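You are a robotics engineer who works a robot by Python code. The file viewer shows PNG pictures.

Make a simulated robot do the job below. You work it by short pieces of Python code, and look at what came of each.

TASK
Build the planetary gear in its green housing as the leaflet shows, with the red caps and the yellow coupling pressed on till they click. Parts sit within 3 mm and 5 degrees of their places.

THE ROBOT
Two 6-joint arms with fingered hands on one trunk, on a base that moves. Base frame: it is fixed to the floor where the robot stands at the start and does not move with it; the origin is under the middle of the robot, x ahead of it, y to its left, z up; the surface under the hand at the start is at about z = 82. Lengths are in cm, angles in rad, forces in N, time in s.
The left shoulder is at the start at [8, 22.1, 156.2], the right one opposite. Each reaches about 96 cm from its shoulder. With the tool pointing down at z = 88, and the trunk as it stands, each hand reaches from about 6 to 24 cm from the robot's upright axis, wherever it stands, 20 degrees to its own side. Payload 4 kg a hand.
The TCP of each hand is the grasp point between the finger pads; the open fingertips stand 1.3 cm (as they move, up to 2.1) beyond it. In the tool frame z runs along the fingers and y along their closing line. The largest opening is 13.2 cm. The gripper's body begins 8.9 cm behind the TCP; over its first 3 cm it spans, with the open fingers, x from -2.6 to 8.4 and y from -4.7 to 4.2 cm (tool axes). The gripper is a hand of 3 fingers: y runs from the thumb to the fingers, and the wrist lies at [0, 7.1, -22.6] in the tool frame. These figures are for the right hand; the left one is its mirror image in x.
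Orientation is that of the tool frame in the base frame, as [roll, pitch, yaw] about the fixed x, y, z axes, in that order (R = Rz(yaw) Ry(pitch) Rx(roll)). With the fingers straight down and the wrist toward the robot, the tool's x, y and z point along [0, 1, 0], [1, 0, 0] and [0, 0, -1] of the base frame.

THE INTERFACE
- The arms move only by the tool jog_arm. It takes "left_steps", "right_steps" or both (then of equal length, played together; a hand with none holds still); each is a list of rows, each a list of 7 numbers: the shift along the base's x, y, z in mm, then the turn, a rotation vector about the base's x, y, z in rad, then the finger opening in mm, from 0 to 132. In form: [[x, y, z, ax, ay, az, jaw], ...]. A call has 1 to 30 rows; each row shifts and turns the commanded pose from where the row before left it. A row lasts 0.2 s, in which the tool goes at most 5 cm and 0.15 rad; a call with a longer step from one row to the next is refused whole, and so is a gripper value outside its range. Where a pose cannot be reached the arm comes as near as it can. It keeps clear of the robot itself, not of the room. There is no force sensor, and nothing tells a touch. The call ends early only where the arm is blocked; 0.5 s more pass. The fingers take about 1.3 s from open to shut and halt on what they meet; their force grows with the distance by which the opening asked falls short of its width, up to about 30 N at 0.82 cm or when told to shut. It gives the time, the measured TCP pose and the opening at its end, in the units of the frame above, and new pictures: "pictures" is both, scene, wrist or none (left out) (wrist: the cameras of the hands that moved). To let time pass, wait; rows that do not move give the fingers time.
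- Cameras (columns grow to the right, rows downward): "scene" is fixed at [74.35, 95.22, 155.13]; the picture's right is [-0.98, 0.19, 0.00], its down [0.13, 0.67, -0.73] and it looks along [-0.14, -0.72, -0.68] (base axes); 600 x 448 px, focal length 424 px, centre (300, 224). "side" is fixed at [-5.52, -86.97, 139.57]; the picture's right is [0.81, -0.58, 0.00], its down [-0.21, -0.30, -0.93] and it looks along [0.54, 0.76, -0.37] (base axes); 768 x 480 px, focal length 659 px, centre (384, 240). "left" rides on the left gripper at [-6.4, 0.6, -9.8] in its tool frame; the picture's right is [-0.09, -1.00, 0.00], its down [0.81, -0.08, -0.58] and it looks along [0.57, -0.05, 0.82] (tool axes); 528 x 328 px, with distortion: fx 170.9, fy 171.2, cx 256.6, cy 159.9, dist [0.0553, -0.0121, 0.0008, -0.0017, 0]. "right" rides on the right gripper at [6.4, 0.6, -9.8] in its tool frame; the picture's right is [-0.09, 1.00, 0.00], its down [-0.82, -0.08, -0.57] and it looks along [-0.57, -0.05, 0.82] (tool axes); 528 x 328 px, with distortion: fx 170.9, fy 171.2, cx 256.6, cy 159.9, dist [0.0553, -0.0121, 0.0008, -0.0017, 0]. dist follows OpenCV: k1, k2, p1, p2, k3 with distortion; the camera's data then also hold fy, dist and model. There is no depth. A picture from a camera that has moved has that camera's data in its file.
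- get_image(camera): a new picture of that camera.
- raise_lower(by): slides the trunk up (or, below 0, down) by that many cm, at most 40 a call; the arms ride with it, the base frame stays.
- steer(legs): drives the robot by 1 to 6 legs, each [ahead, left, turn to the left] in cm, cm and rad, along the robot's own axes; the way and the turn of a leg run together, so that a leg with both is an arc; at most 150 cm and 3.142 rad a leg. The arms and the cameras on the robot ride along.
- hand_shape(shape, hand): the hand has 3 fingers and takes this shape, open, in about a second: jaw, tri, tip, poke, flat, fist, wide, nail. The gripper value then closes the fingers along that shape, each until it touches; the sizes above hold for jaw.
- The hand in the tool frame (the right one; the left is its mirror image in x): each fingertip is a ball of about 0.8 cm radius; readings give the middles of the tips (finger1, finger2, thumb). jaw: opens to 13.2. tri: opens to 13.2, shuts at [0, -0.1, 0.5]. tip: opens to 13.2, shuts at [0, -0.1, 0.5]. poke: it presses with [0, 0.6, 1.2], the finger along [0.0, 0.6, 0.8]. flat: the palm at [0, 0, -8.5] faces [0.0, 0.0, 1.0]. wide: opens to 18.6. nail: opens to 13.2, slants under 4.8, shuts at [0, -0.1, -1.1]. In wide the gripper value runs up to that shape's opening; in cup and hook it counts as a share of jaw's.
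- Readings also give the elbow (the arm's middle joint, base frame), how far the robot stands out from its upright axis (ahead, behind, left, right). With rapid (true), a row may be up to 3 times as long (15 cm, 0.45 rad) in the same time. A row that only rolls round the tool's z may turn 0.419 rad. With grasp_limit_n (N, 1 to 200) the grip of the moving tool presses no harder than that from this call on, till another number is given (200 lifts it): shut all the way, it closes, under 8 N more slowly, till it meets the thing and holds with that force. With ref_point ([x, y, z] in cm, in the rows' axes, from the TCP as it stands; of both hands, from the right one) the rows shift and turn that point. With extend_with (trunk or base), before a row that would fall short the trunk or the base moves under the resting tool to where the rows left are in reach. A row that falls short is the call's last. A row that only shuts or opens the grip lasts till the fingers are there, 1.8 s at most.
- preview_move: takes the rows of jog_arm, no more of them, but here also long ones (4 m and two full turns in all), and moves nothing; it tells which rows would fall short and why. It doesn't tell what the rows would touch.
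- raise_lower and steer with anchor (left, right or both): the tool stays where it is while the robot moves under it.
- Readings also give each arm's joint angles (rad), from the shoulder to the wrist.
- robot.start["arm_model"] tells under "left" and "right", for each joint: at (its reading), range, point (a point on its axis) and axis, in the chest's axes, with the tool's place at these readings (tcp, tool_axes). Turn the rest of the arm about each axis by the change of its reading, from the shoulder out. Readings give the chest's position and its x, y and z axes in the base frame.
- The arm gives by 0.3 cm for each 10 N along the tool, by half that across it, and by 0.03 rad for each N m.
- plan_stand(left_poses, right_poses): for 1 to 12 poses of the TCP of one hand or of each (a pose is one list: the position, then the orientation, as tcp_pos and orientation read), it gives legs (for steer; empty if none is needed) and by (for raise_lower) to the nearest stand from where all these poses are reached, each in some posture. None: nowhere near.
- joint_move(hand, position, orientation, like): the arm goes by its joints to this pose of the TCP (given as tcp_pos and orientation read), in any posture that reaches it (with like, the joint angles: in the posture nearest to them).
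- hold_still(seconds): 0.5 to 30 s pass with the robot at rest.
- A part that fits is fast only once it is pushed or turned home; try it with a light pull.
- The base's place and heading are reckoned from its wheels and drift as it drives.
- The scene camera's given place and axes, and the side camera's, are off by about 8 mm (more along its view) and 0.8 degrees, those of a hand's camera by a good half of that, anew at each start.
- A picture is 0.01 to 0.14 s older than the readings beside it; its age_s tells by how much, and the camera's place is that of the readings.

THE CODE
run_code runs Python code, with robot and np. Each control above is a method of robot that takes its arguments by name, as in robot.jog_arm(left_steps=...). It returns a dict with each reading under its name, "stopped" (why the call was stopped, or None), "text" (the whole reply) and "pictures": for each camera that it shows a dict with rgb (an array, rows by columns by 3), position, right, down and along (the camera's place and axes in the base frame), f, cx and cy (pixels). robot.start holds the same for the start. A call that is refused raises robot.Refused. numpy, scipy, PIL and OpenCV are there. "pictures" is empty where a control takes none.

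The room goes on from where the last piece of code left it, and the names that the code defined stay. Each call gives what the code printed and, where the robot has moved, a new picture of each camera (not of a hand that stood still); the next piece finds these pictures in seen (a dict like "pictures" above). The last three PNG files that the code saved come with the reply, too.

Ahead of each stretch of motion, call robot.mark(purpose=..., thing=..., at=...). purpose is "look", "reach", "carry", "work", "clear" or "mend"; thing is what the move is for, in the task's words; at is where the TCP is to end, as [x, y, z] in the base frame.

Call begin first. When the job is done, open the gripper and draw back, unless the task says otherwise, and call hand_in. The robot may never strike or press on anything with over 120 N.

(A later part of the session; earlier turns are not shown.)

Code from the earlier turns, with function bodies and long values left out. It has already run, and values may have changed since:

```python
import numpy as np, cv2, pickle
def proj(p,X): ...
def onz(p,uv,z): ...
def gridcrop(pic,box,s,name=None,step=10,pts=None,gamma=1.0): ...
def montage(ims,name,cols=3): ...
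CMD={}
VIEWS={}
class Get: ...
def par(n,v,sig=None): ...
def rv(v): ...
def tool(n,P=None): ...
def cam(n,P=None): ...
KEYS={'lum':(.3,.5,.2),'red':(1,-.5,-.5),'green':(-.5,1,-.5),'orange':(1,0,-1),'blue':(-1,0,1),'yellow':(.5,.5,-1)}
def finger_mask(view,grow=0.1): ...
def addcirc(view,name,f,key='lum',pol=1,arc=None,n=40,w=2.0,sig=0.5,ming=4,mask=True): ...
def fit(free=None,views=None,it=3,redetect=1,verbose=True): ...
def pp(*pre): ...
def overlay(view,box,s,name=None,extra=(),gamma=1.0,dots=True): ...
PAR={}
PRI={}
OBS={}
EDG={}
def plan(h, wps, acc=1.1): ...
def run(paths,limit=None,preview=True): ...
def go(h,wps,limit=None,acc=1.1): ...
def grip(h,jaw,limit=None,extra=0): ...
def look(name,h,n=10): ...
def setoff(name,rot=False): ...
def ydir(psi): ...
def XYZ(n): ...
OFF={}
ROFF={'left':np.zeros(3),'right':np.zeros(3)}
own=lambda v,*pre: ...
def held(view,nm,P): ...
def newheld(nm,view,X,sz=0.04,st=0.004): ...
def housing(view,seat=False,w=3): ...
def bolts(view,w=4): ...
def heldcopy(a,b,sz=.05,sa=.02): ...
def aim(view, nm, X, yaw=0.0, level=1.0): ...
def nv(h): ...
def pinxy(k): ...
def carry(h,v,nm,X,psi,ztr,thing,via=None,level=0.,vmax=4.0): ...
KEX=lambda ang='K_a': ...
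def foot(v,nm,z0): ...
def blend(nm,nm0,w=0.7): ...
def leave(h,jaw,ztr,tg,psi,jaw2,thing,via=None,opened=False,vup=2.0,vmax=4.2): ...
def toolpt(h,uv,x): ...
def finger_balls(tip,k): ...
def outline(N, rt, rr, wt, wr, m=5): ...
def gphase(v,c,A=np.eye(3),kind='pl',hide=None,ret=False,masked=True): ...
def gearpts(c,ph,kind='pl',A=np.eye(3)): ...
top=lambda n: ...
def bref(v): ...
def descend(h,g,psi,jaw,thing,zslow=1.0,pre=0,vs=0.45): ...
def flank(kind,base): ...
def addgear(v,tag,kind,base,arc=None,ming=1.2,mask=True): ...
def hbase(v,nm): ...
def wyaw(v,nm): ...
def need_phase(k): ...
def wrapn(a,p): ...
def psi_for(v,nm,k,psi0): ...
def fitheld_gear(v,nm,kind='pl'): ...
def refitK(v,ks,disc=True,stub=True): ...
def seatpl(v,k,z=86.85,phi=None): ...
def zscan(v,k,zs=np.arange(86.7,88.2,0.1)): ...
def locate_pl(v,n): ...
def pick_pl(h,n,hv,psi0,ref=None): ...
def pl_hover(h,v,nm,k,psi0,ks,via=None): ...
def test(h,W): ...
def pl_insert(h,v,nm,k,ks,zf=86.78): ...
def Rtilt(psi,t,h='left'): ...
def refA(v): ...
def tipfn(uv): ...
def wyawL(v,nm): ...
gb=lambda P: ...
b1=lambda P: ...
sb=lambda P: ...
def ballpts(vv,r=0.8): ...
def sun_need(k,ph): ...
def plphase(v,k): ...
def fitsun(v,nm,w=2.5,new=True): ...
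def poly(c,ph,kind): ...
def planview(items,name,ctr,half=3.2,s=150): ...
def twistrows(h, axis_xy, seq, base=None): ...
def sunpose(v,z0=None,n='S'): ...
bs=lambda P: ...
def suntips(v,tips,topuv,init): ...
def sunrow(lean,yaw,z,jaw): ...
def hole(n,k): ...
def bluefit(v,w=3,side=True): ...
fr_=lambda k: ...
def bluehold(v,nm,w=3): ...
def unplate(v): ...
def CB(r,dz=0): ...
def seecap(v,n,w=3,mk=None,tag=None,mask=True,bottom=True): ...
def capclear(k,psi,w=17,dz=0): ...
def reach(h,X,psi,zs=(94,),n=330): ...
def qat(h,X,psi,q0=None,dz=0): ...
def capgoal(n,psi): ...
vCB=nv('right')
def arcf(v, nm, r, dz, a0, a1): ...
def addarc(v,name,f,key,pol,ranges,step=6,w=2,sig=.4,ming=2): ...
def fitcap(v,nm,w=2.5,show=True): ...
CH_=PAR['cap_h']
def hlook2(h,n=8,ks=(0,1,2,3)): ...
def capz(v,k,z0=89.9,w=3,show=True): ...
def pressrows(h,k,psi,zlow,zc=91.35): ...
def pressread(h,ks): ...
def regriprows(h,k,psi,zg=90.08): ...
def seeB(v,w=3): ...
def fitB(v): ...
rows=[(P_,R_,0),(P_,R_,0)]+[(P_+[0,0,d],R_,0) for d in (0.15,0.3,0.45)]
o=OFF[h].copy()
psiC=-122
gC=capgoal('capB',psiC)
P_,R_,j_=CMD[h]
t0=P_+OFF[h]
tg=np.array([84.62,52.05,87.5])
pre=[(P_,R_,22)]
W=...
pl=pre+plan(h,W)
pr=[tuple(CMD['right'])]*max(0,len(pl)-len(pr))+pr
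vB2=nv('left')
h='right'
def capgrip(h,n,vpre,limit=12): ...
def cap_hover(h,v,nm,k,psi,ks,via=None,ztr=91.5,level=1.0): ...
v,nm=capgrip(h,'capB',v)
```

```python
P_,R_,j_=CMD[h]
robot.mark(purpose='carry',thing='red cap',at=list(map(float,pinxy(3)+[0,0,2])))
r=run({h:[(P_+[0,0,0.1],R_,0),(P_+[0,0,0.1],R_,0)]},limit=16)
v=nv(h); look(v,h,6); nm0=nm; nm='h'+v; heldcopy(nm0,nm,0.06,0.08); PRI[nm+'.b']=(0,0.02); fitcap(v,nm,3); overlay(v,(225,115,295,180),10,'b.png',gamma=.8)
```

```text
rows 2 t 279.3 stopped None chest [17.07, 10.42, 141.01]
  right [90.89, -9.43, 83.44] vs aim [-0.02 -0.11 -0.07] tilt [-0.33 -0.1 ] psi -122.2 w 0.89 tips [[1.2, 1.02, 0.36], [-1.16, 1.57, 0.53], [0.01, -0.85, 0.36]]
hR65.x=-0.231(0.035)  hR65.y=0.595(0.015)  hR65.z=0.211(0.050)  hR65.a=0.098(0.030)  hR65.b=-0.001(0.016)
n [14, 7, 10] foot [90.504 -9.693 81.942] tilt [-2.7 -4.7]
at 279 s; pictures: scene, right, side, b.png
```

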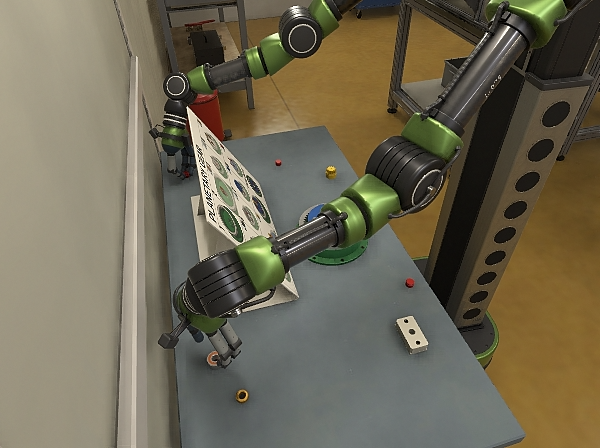

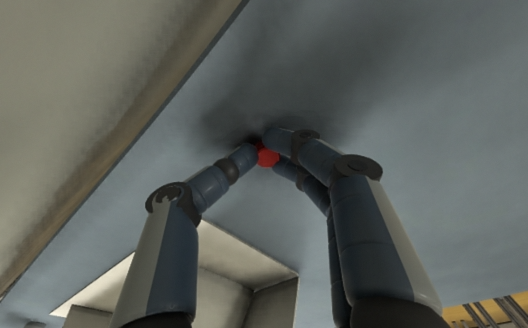

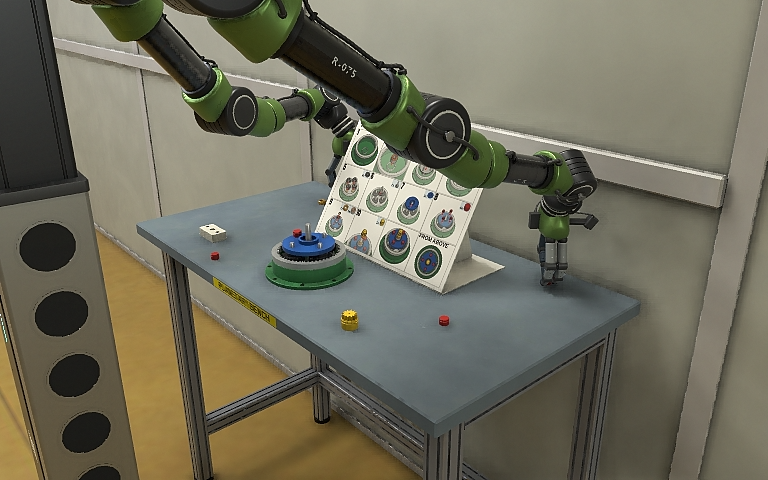

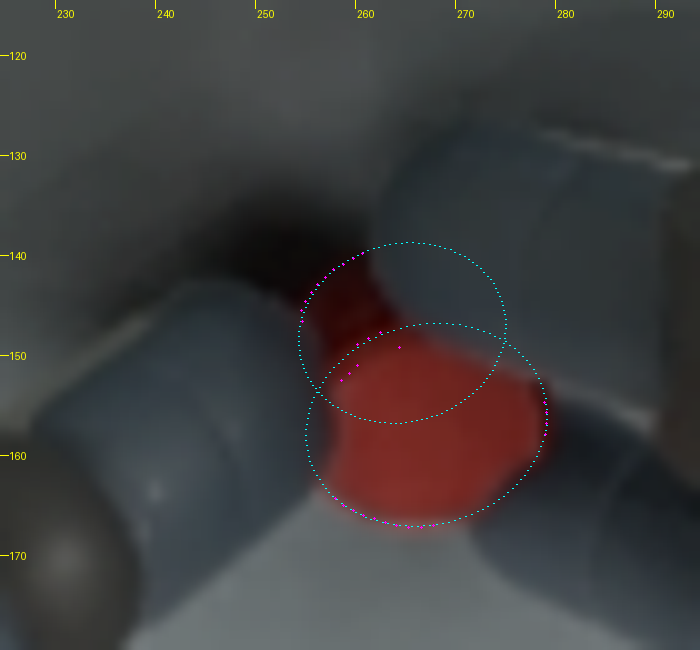

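```python
OFF[h]=np.array([0.35,0.2,0.05])
for i in range(3): PAR['%s.t%d'%(v,i)]=(VIEWS[v]['cmd'][0]+OFF[h]-VIEWS[v]['T0'][0])[i]
PAR['K.x']=55.52; PAR['K.y']=23.89; PAR['K_a']=np.radians(5.2)
_run=run
def run_l(limit):
    global run
    def f(paths,limit_=None,preview=True,**k):
        global run
        run=_run; return _run(paths,limit,preview)
    run=f
run_l(11)
try: v,nm=cap_hover(h,v,nm,3,-123,[0,2],via=(63,-13),level=0.7)
finally: run=_run
```

```text
rows 24 t 284.7 stopped None chest [17.1, 10.46, 141.16]
  right [56.3, 20.29, 91.34] vs aim [-0.11  0.01 -0.1 ] tilt [-2.1  -3.04] psi -122.9 w 0.69 tips [[1.23, 1.0, 0.52], [-1.16, 1.49, 0.58], [-0.07, -0.96, 0.3]]
R66 tool [56.409 20.35  91.404] psi -122.79 tilt [-2.07 -3.11] OFF [0.35  0.273 0.017] rot off [0.15 0.15 0.35]
hR66.x=-0.201(0.020)  hR66.y=0.553(0.013)  hR66.z=0.219(0.028)  hR66.a=0.093(0.023)  hR66.b=0.087(0.016)
n [14, 8, 11] foot [56.044 19.954 89.944] tilt [-5.   1.3]
K [ 0.033 -0.015  2.096] 4.97 [(0, 16), (2, 16)]
R66 tool [56.406 20.347 91.418] psi -122.78 tilt [-2.06 -3.12] OFF [0.347 0.271 0.031] rot off [0.13 0.14 0.36]
foot - pin [0.101 0.059 0.523]
at 285 s; pictures: scene, right, side, a.png
```

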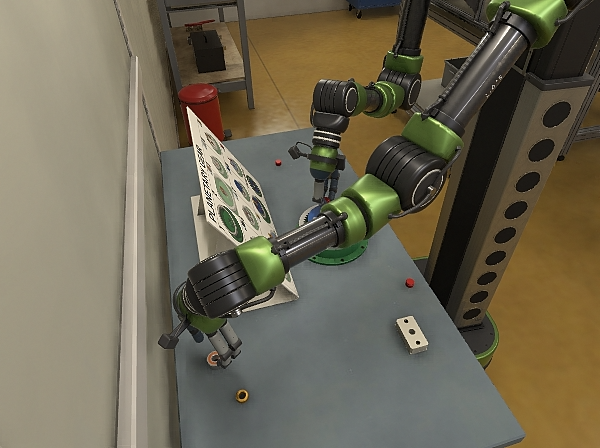

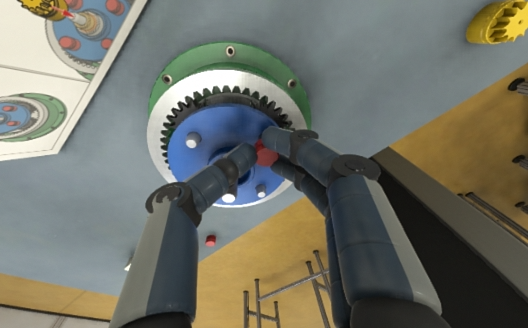

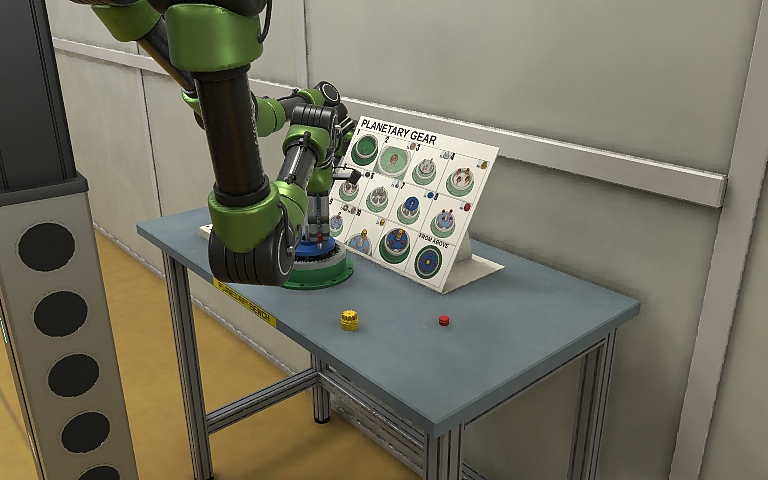

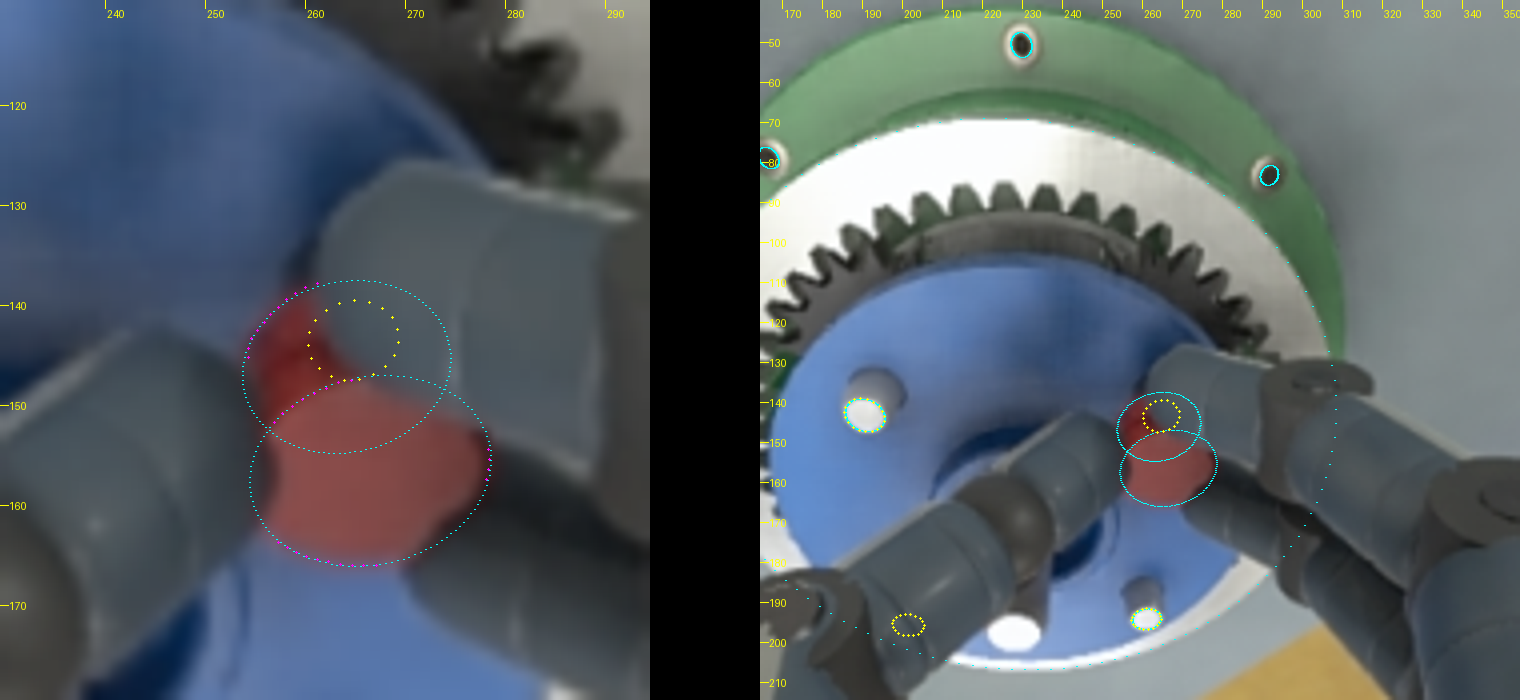

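```python
def cap_insert(h,v,nm,k,ks,level=0.5,zf=88.6):
    P=pinxy(k)
    W=[]
    for z,s in ((89.55,0.5),(zf,0.3)):
        c,A=held(v,nm,Get(PAR)); d=A[:,2]*CH_*[1,1,0]*(1-level)*(1 if z>89 else 0.6)
        W.append(dict(aim(v,nm,np.array([P[0],P[1],z+CH_])+d,0,level),v=s))
    r=go(h,W)
    o=OFF[h].copy(); nm0=nm; v=hlook2(h,8); print('give',OFF[h]-o); nm='h'+v; heldcopy(nm0,nm,0.15,0.04); PRI[nm+'.x']=(PAR[nm+'.x'],0.04); fitcap(v,nm); refitK(v,ks,stub=False,disc=False); OFF[h]=o
    print('foot - pin',foot(v,nm,CH_)-pinxy(k))
    montage([overlay(v,(230,110,295,180),10,None,gamma=.8),overlay(v,(165,40,355,215),4,None,KEX()[:8:2],gamma=.8,dots=False)],'a.png',2); return v,nm
v,nm=cap_insert(h,v,nm,3,[0,2])
```

```text
rows 6 t 286.3 stopped None chest [17.1, 10.47, 141.16]
  right [56.41, 20.06, 90.12] vs aim [ 0.02 -0.21  0.07] tilt [-4.62 -2.84] psi -122.7 w 0.72 tips [[1.23, 1.0, 0.52], [-1.2, 1.44, 0.54], [-0.07, -0.96, 0.3]]
R67 tool [56.416 20.237 90.179] psi -122.59 tilt [-4.59 -2.85] OFF [0.372 0.243 0.161] rot off [-0.24  0.18  0.39]
give [ 0.025 -0.028  0.131]
hR67.x=-0.198(0.030)  hR67.y=0.532(0.013)  hR67.z=0.210(0.049)  hR67.a=0.088(0.024)  hR67.b=0.096(0.016)
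n [14, 8, 11] foot [56.009 19.852 88.742] tilt [-2.8  1.6]
K [ 0.038 -0.02   2.096] 4.98 [(0, 16), (2, 13)]
R67 tool [56.416 20.236 90.187] psi -122.59 tilt [-4.6  -2.85] OFF [0.373 0.242 0.169] rot off [-0.25  0.19  0.39]
foot - pin [ 0.063 -0.036 -0.685]
at 286 s; pictures: scene, right, side, a.png
```

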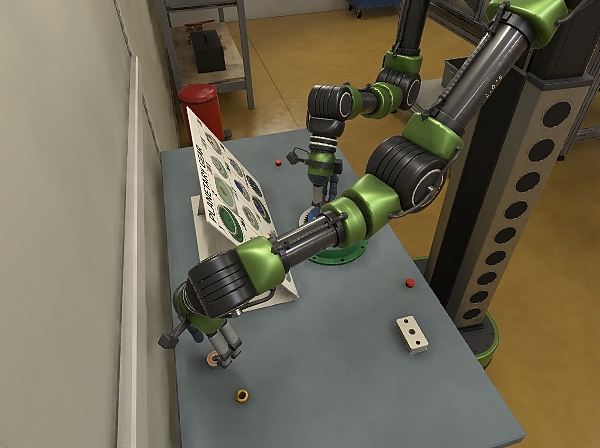

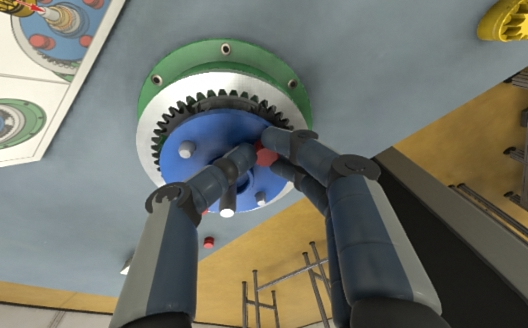

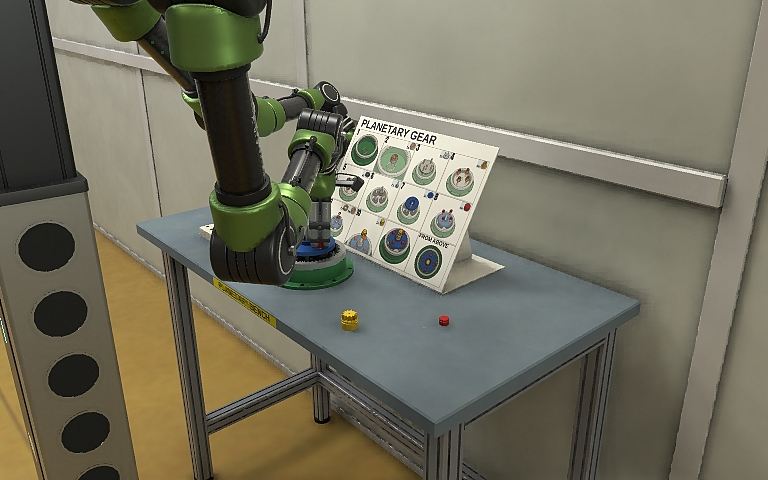

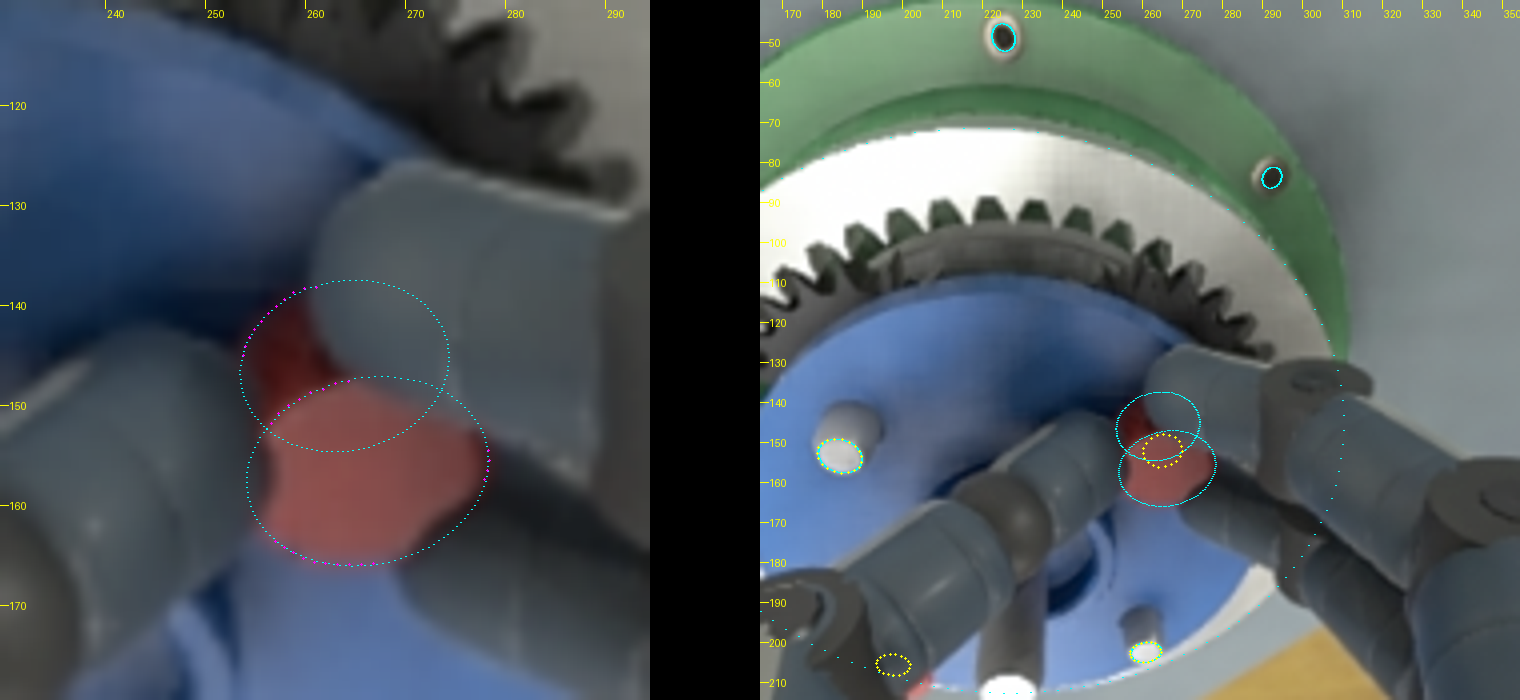

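```python
def cap_press(h,k,psi,zlow=88.8,shift=0.0):
    P=pinxy(k); P_,R_,j_=CMD[h]; t0=P_+OFF[h]; g=np.array([P[0],P[1],0])+0.62*ydir(psi)
    first=(P_+shift*ydir(psi)+[0,0,0.05],R_,19); CMD[h]=list(first); t0=first[0]+OFF[h]
    p1=plan(h,[dict(p=[t0[0],t0[1],91.4],v=1.0,r=0.4),dict(p=g+[0,0,91.75],psi=psi,jaw=10,v=1.0)])
    CMD[h]=[p1[-1][0],p1[-1][1],0]
    p2=plan(h,[dict(p=g+[0,0,90.7],v=0.6),dict(p=g+[0,0,zlow],v=0.38)]); CMD[h]=[P_,R_,j_]
    robot.mark(purpose='work',thing='red cap',at=list(map(float,g+[0,0,90.0])))
    run({h:[first]+p1+[(p1[-1][0],p1[-1][1],0)]+p2},limit=30)
    o=OFF[h].copy(); v=hlook2(h,4); d=OFF[h]-o; OFF[h]=o; print('give',d,'force about %.0f N'%(d[2]/0.03)); fitB(v)
    overlay(v,(160,60,350,225),6,'a.png',KEX()[:8:2],gamma=.8,dots=False); return v
OFF[h]=np.array([0.36,0.25,0.06]); psi=-126
v=cap_press(h,3,psi,shift=0.25)
```

```text
rows 14 t 290.0 stopped None chest [16.89, 10.37, 140.96]
  right [55.63, 19.3, 89.1] vs aim [ 0.05 -0.09  0.3 ] tilt [ 0.03 -0.06] psi -126.4 w 0.0 tips [[1.23, -0.69, -0.31], [-1.16, -0.62, -0.28], [0.02, 1.0, -0.54]]
R68 tool [55.475 19.284 89.04 ] psi -126.38 tilt [ 0.11 -0.13] OFF [0.254 0.149 0.3  ] rot off [-0.18 -0.11 -0.08]
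give [-0.106 -0.101  0.24 ] force about 8 N
plate [ 0.01  0.01 88.46] tilt [-0.2 -0.8]
at 290 s; pictures: scene, right, side, a.png
```

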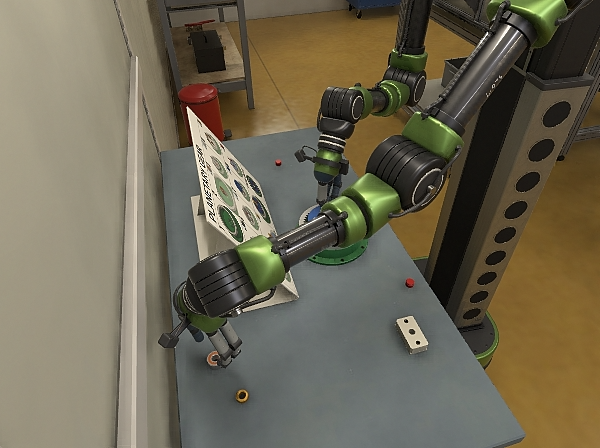

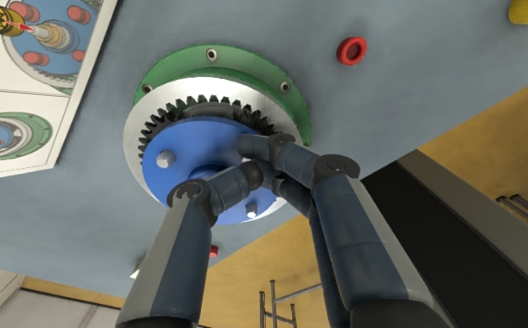

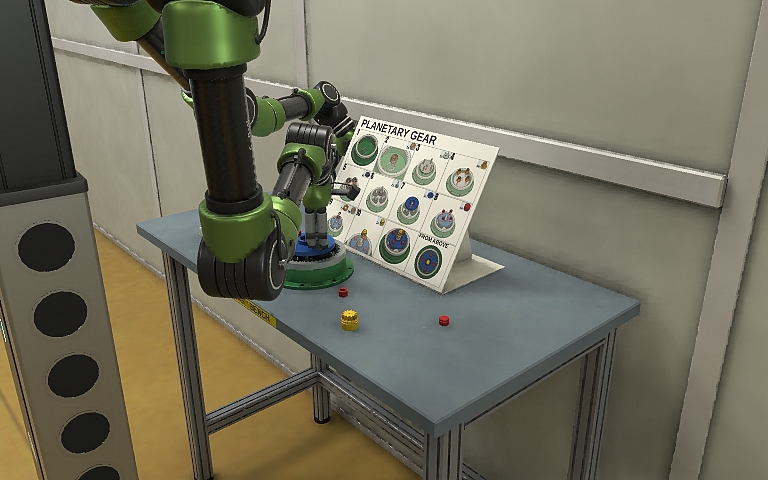

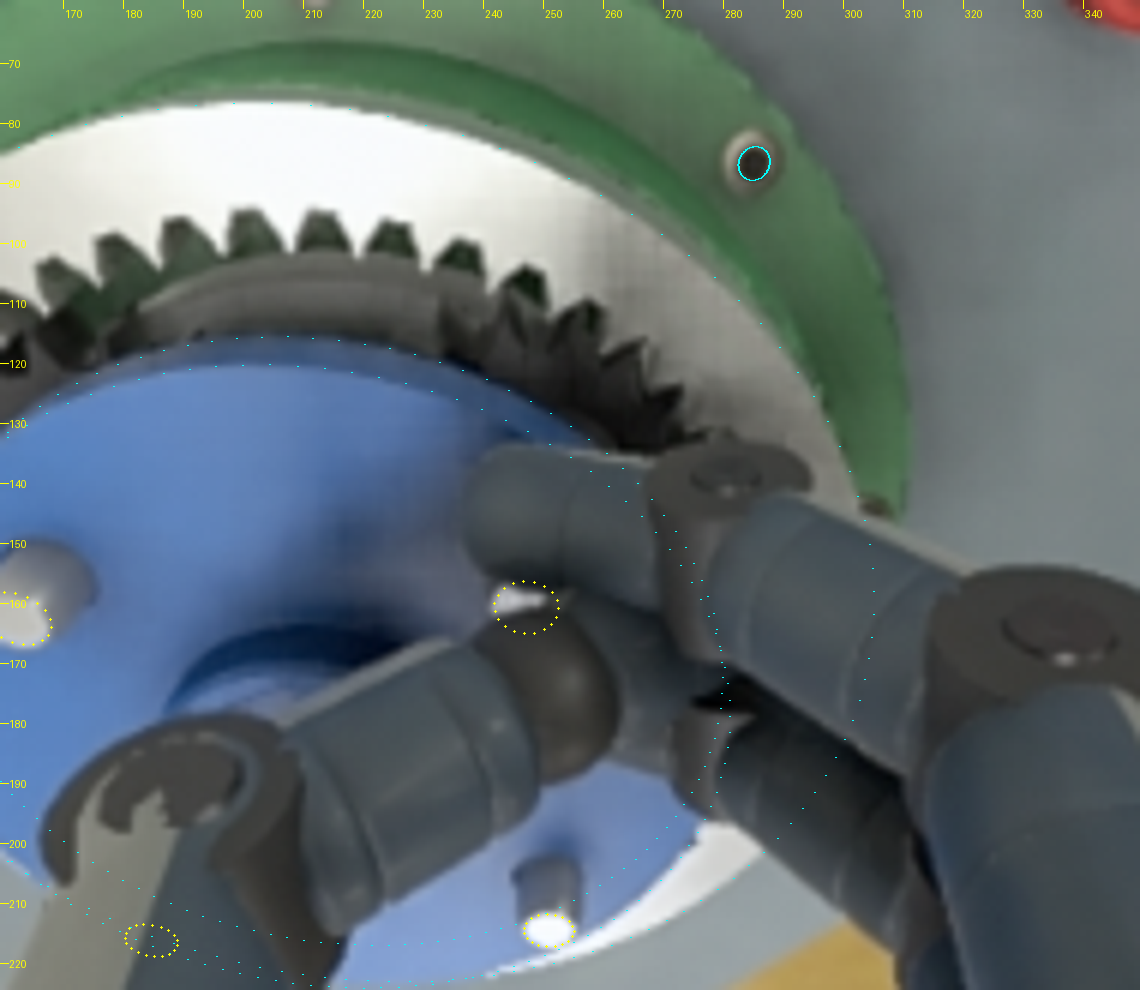

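```python
v=hlook2(h,10); OFF[h]=np.array([0.33,0.22,0.05])
X=onz(cam(v),[352,50],83.19)[0]; print(X)
par('capB.x',X[0]); par('capB.y',X[1])
for q in [q for q in OBS if q[1].startswith('capB')]: OBS.pop(q); EDG.pop(q,None)
seecap(v,'capB',4); fit(own('capB'),[v],redetect=3,verbose=0); pp('capB')
overlay(v,(325,25,380,80),14,'a.png',gamma=.8)
```

```text
R69 tool [55.475 19.284 89.041] psi -126.38 tilt [ 0.1  -0.13] OFF [0.254 0.149 0.301] rot off [-0.18 -0.1  -0.08]
[55.113 10.153 83.19 ]
capB.x=54.972(0.009)  capB.y=10.097(0.008)  capB.z=82.894(0.147)
at 290 s; pictures: a.png
```

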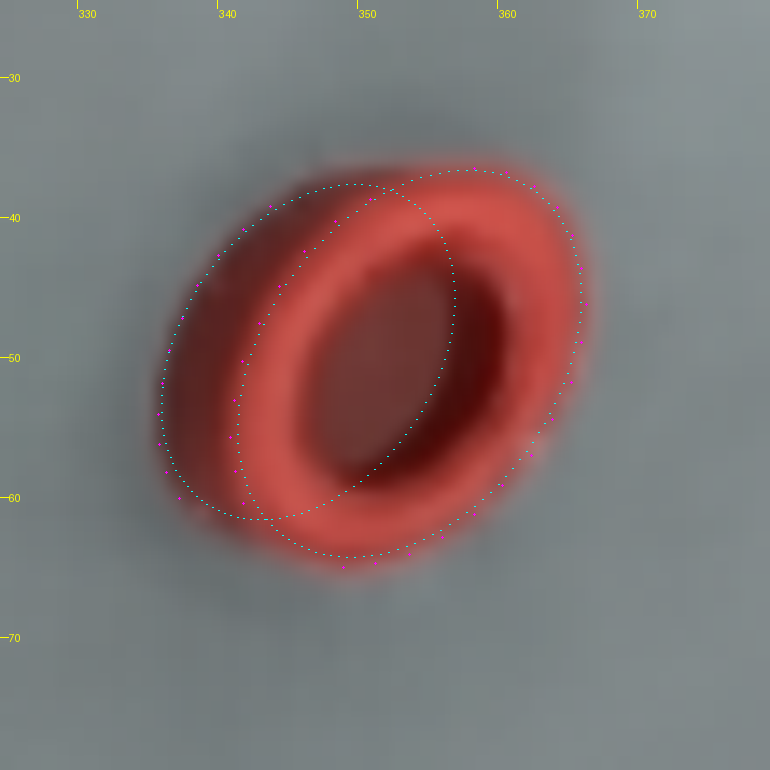

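```python
h='right'; psi=-115; Rg=Rtilt(psi,-3,h); Rtr=rv(ROFF[h])@Rg; THB=np.array([0,-3.88,0.42])
def thumbpose(X): return np.array(X,float)-Rtr@THB
cp=np.array([PAR['capB.x'],PAR['capB.y'],PAR['tab']])
t0=CMD[h][0]+OFF[h]; tg=thumbpose(cp-2.15*ydir(psi)+[0,0,3.4])
W=[dict(p=[t0[0],t0[1],91.8],v=1.5,r=0.7),dict(p=[tg[0],tg[1]+0.3,91.3],R=Rg,jaw=60,v=3.5,r=2.5),dict(p=tg,v=1.6)]
robot.mark(purpose='mend',thing='red cap',at=list(map(float,tg)))
go(h,W,limit=12)
v=nv(h); look(v,h,10); housing(v); fit(own(v),[v],redetect=2,verbose=0); bolts(v); seecap(v,'capB',4); fit(own(v,'capB'),[v],redetect=3,verbose=0); setoff(v); pp('capB')
overlay(v,(170,90,330,200),7,'a.png',gamma=.8,dots=False)
```

```text
rows 11 t 292.8 stopped None chest [17.03, 10.49, 141.15]
  right [54.44, 8.64, 85.99] vs aim [0.19 0.09 0.06] tilt [-1.38 -2.93] psi -115.2 w 5.95 tips [[1.21, 3.82, 0.49], [-1.23, 3.78, 0.49], [0.03, -3.84, 0.41]]
R70 tool [54.371  8.65  85.962] psi -115.22 tilt [-1.29 -2.9 ] OFF [0.449 0.317 0.082] rot off [-0.24  0.02  0.08]
capB.x=54.959(0.020)  capB.y=10.054(0.019)  capB.z=82.894(0.147)
at 293 s; pictures: scene, right, side, a.png
```

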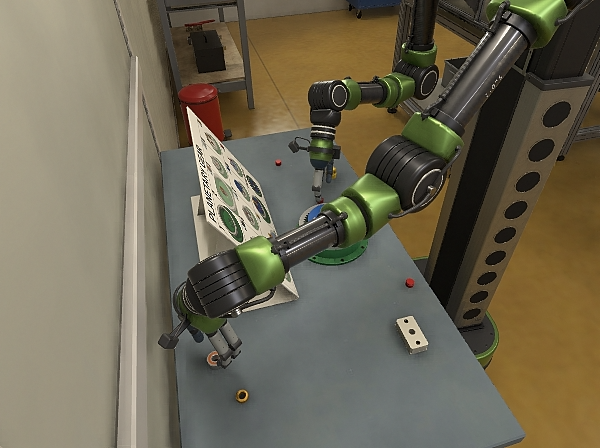

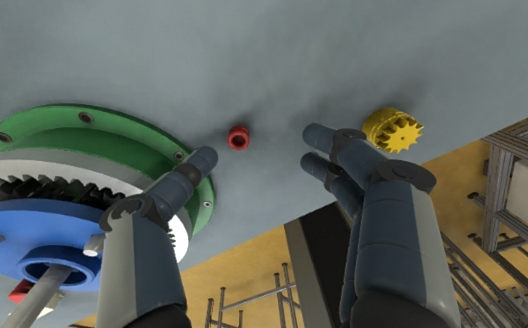

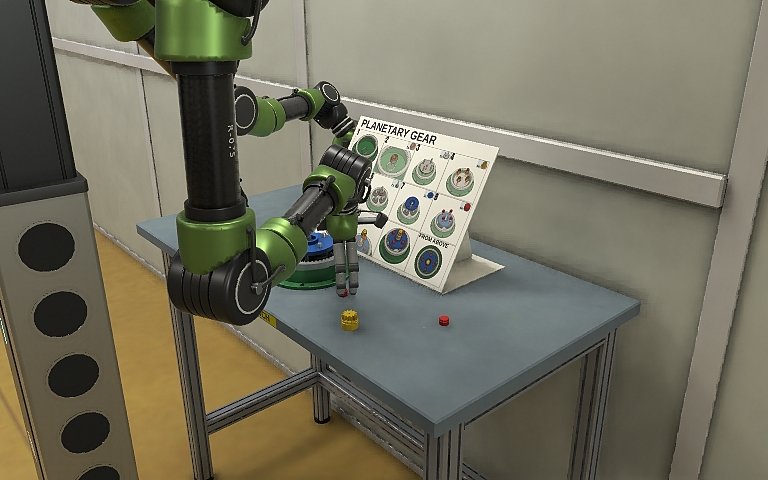

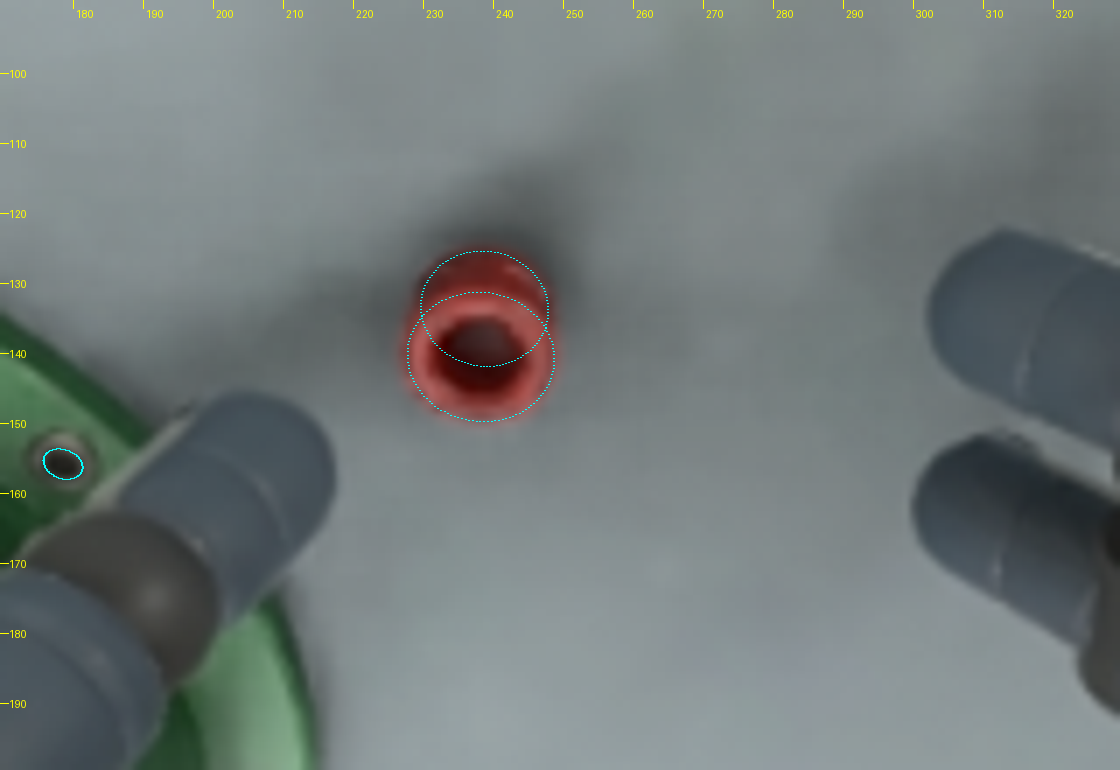

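```python
cp=np.array([PAR['capB.x'],PAR['capB.y'],PAR['tab']])
g=thumbpose(cp-2.05*ydir(psi)+[0,0,0.98])
robot.mark(purpose='mend',thing='red cap',at=list(map(float,g)))
go(h,[dict(p=g+[0,0,0.9],v=1.0),dict(p=g,v=0.45)])
v=nv(h); look(v,h,8); seecap(v,'capB',3); housing(v); fit(own(v),[v],redetect=3,verbose=0); o=OFF[h].copy(); setoff(v)
T,R=tool(v); th=T+R@THB; d=cp-th; print('thumb height',th[2]-PAR['tab'],'cap ahead',d@ydir(psi),'aside',d@ydir(psi+90))
overlay(v,(180,110,290,195),9,'a.png',gamma=.8,dots=False)
```

```text
rows 4 t 293.9 stopped None chest [17.01, 10.48, 141.15]
  right [54.11, 8.31, 83.62] vs aim [-0.09 -0.11  0.11] tilt [-1.23 -2.88] psi -115.3 w 5.96 tips [[1.21, 3.82, 0.49], [-1.23, 3.78, 0.49], [0.03, -3.84, 0.41]]
R71 tool [54.066  8.287 83.583] psi -115.26 tilt [-1.22 -2.82] OFF [0.317 0.184 0.155] rot off [-0.16 -0.06  0.05]
thumb height 1.0480726556795616 cap ahead 1.8726320640375327 aside 0.045009047134240456
at 294 s; pictures: scene, right, side, a.png
```

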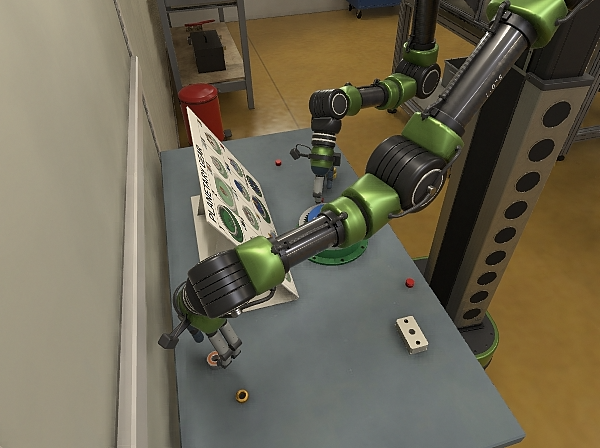

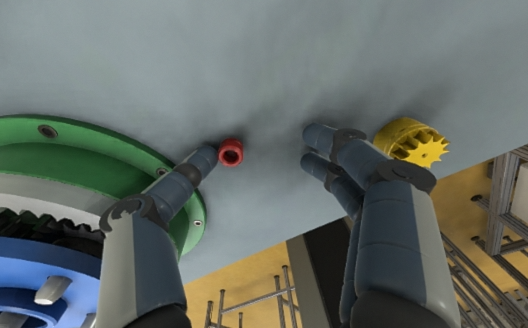

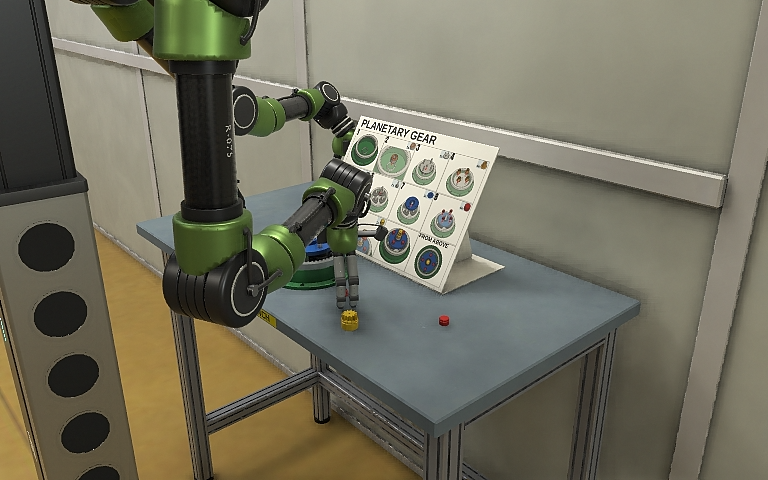

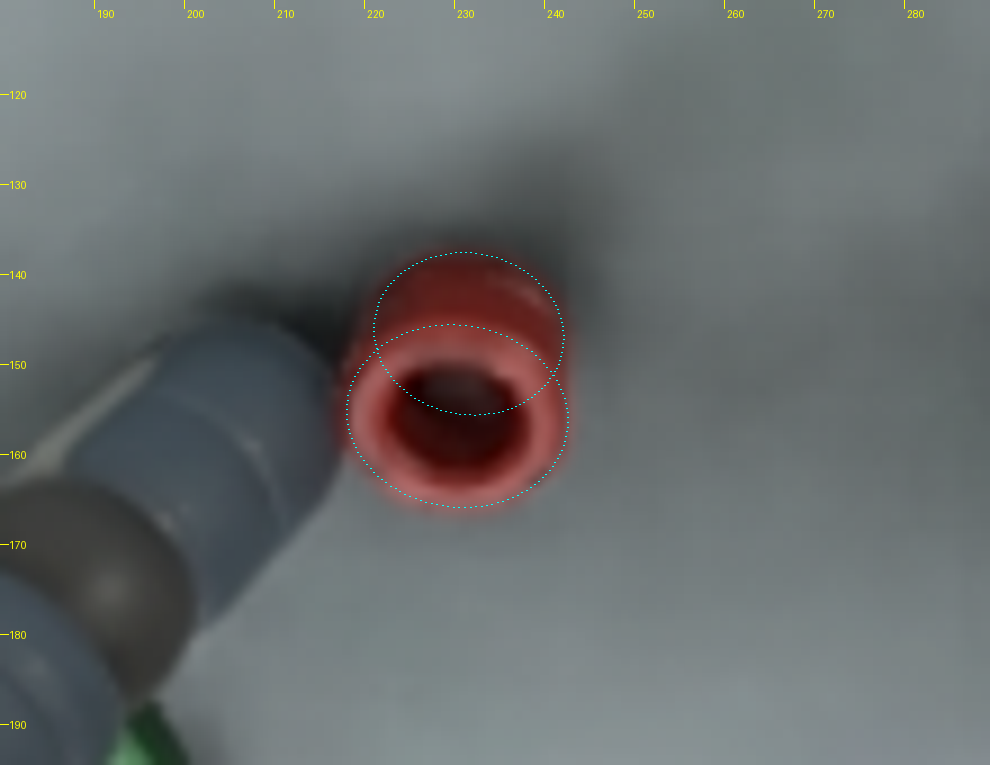

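```python
P_,R_,j_=CMD[h]
fu=[(0.2,0.1),(0.5,0.38),(0.85,0.68),(1.25,0.95),(1.65,1.16),(2.05,1.3),(2.4,1.36),(2.6,1.37)]
rows=[(P_+f*ydir(psi)+0.04*ydir(psi+90)+[0,0,u],R_,j_) for f,u in fu]
robot.mark(purpose='mend',thing='red cap',at=list(map(float,rows[-1][0]+OFF[h])))
run({h:rows})
v=nv(h); look(v,h,6); gridcrop(VIEWS[v],(180,90,320,200),8,'a.png',gamma=.8)
```

```text
rows 8 t 295.9 stopped None chest [17.0, 10.48, 141.15]
  right [52.86, 6.04, 84.94] vs aim [-0.14  0.13 -0.01] tilt [-1.23 -2.88] psi -115.2 w 5.97 tips [[1.21, 3.82, 0.49], [-1.23, 3.78, 0.49], [0.03, -3.84, 0.41]]
at 296 s; pictures: scene, right, side, a.png
```

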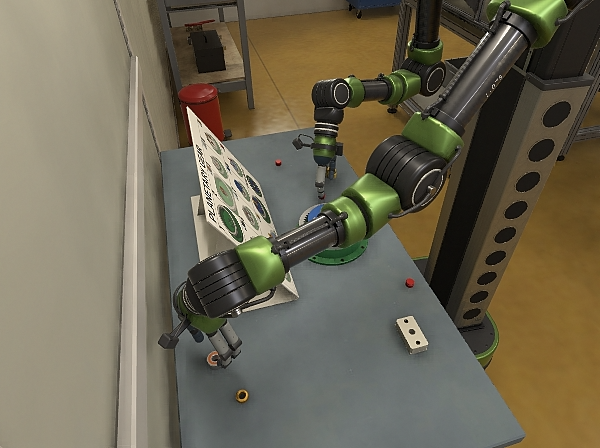

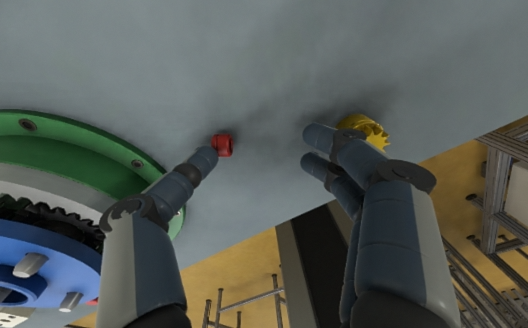

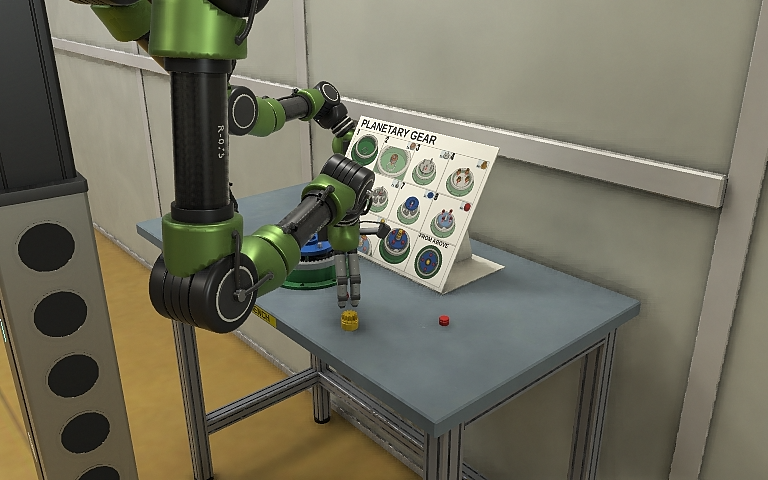

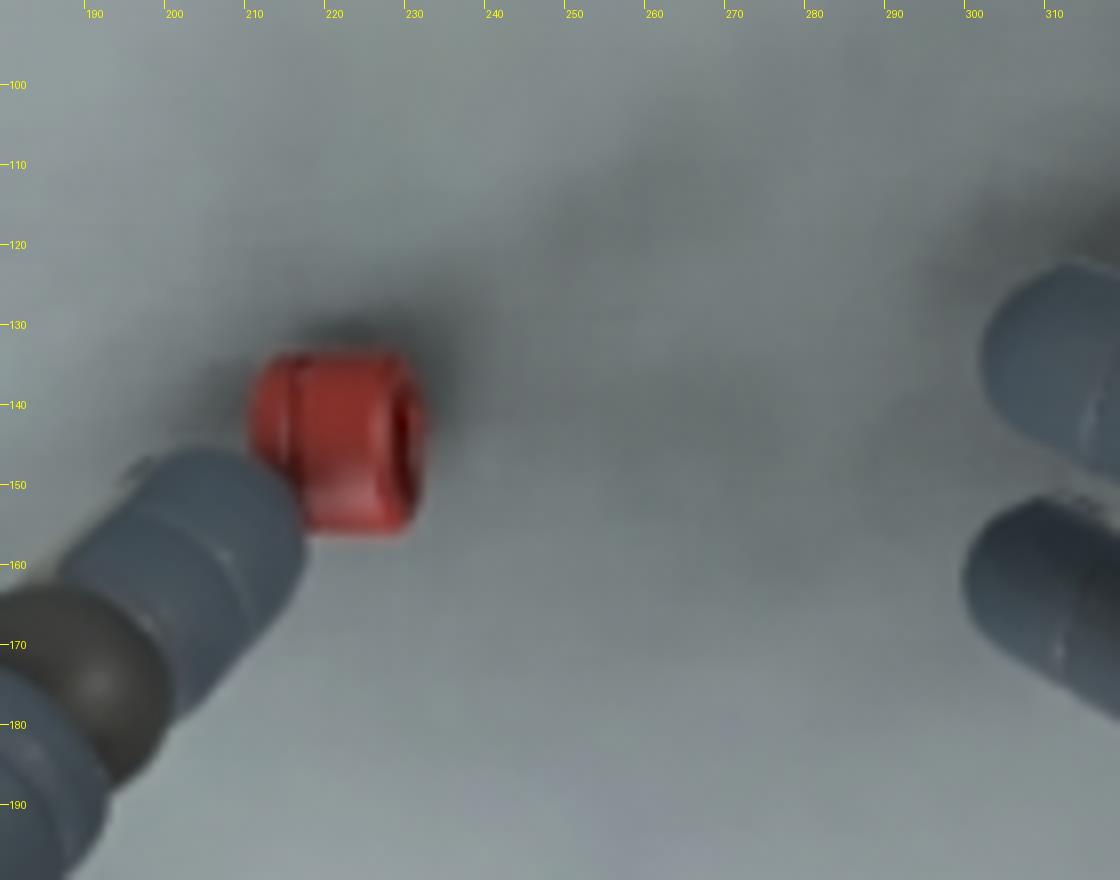

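```python
housing(v); fit(own(v),[v],redetect=2,verbose=0); bolts(v); fit(own(v),[v],redetect=2,verbose=0); o=OFF[h].copy(); setoff(v)
from scipy.optimize import minimize
cm=cam(v); img=cm['rgb'].astype(float)@np.array(KEYS['red']); M=finger_mask(v)
box=(200,122,245,168); S=4
def sil(x):
    a=ydir(x[2]); b=ydir(x[2]+90); t=np.linspace(0,2*np.pi,60); ring=np.outer(np.cos(t),b)+np.outer(np.sin(t),[0,0,1])
    c=np.array([x[0],x[1],PAR['tab']+0.86]); pts=np.concatenate([c+a*s+ring*r_ for s,r_ in ((-.64,.8),(-.56,.87),(.56,.87),(.64,.78))])
    u=(proj(cm,pts)-box[:2]+0.5)*S; m=np.zeros(((box[3]-box[1])*S,(box[2]-box[0])*S),np.uint8)
    cv2.fillConvexPoly(m,np.round(cv2.convexHull(u.astype(np.float32))*16).astype(np.int32),255,cv2.LINE_AA,4); return cv2.GaussianBlur(cv2.resize(m.astype(float)/255,None,fx=1/S,fy=1/S,interpolation=cv2.INTER_AREA),(0,0),0.7),pts
sub=np.clip(img[box[1]:box[3],box[0]:box[2]]/45,0,1); ok=~M[box[1]:box[3],box[0]:box[2]]
X=onz(cm,[221.8,144.8],PAR['tab']+0.86)[0]
res_=minimize(lambda x:(((sil([x[0],x[1],x[2]*50])[0]-sub)**2)*ok).sum(),[X[0],X[1],psi/50],method='Nelder-Mead',options=dict(initial_simplex=np.array([[X[0],X[1],psi/50]])+np.r_[[[0,0,0]],np.eye(3)*0.1]))
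x=res_.x*[1,1,50]; print(X,x); cs=np.array([x[0],x[1],PAR['tab']]); ax=x[2]
T,R=tool(v); th=T+R@THB; d=cs-th; print('thumb height',th[2]-PAR['tab'],'cap ahead',d@ydir(psi),'aside',d@ydir(psi+90))
overlay(v,(195,118,250,172),14,'a.png',[sil(x)[1][::2]],gamma=.8,dots=False)
```

```text
R72 tool [52.965  6.011 85.038] psi -115.18 tilt [-1.21 -2.84] OFF [0.279 0.281 0.239] rot off [-0.18 -0.07  0.13]
[54.162  8.56  82.768] [  54.135    8.548 -115.491]
thumb height 2.5014587059559545 cap ahead 1.0574392225287617 aside -0.024354647005204122
at 296 s; pictures: a.png
```

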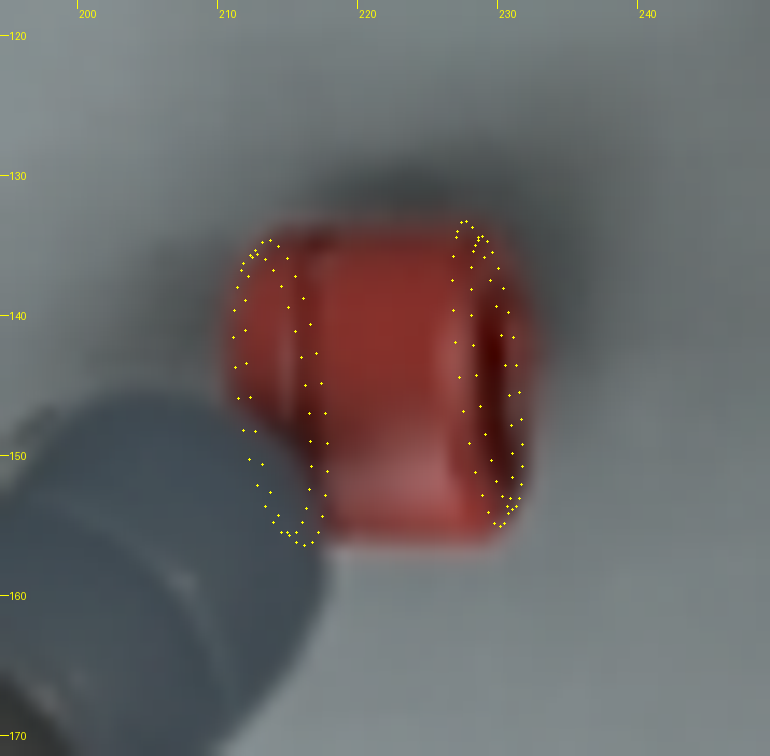

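```python
OFF[h]=np.array([0.32,0.24,0.14]); THB=np.array([0,-2.68,0.42]); axd=-117.0
g=thumbpose(cs-(0.64+0.9+0.3)*ydir(axd)+[0,0,1.33])
t0=CMD[h][0]+OFF[h]
robot.mark(purpose='mend',thing='red cap',at=list(map(float,g)))
go(h,[dict(p=[g[0],g[1],t0[2]-0.1],v=0.9,r=0.3),dict(p=g,jaw=36,v=0.4)])
v=nv(h); look(v,h,8); housing(v); fit(own(v),[v],redetect=2,verbose=0); bolts(v); fit(own(v),[v],redetect=2,verbose=0); setoff(v)
def sidefit(v,x0):
    global cm,box
    cm=cam(v); img=cm['rgb'].astype(float)@np.array(KEYS['red']); M=finger_mask(v); u=proj(cm,[x0[0],x0[1],82.77])[0].astype(int); box=(u[0]-24,u[1]-24,u[0]+24,u[1]+24)
    sub=np.clip(img[box[1]:box[3],box[0]:box[2]]/45,0,1); ok=~M[box[1]:box[3],box[0]:box[2]]
    r_=minimize(lambda x:(((sil([x[0],x[1],x[2]*50])[0]-sub)**2)*ok).sum(),[x0[0],x0[1],x0[2]/50],method='Nelder-Mead',options=dict(initial_simplex=np.array([[x0[0],x0[1],x0[2]/50]])+np.r_[[[0,0,0]],np.eye(3)*0.1]))
    return r_.x*[1,1,50]
x=sidefit(v,[cs[0],cs[1],axd]); print(x); cs=np.array([x[0],x[1],PAR['tab']])
T,R=tool(v); th=T+R@VIEWS[v]['tips'][2]; d=cs-th; print('thumb height',th[2]-PAR['tab'],'cap ahead',d@ydir(axd),'aside',d@ydir(axd+90))
overlay(v,(205,120,280,185),12,'a.png',[sil(x)[1][::2]],gamma=.8,dots=False)
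```

```text
rows 5 t 297.6 stopped None chest [17.03, 10.48, 141.14]
  right [53.91, 7.82, 83.76] vs aim [ 0.06  0.04 -0.04] tilt [-1.3 -2.9] psi -115.2 w 4.04 tips [[1.25, 2.57, 0.47], [-1.23, 2.61, 0.44], [-0.1, -2.8, 0.34]]
R73 tool [53.897  7.759 83.725] psi -115.18 tilt [-1.27 -2.91] OFF [0.368 0.217 0.068] rot off [-0.24 -0.    0.12]
[ 54.417   8.588 -32.304]
thumb height 1.3228440673489672 cap ahead 1.7975262636967113 aside 0.2749485064652115
at 298 s; pictures: scene, right, side, a.png
```

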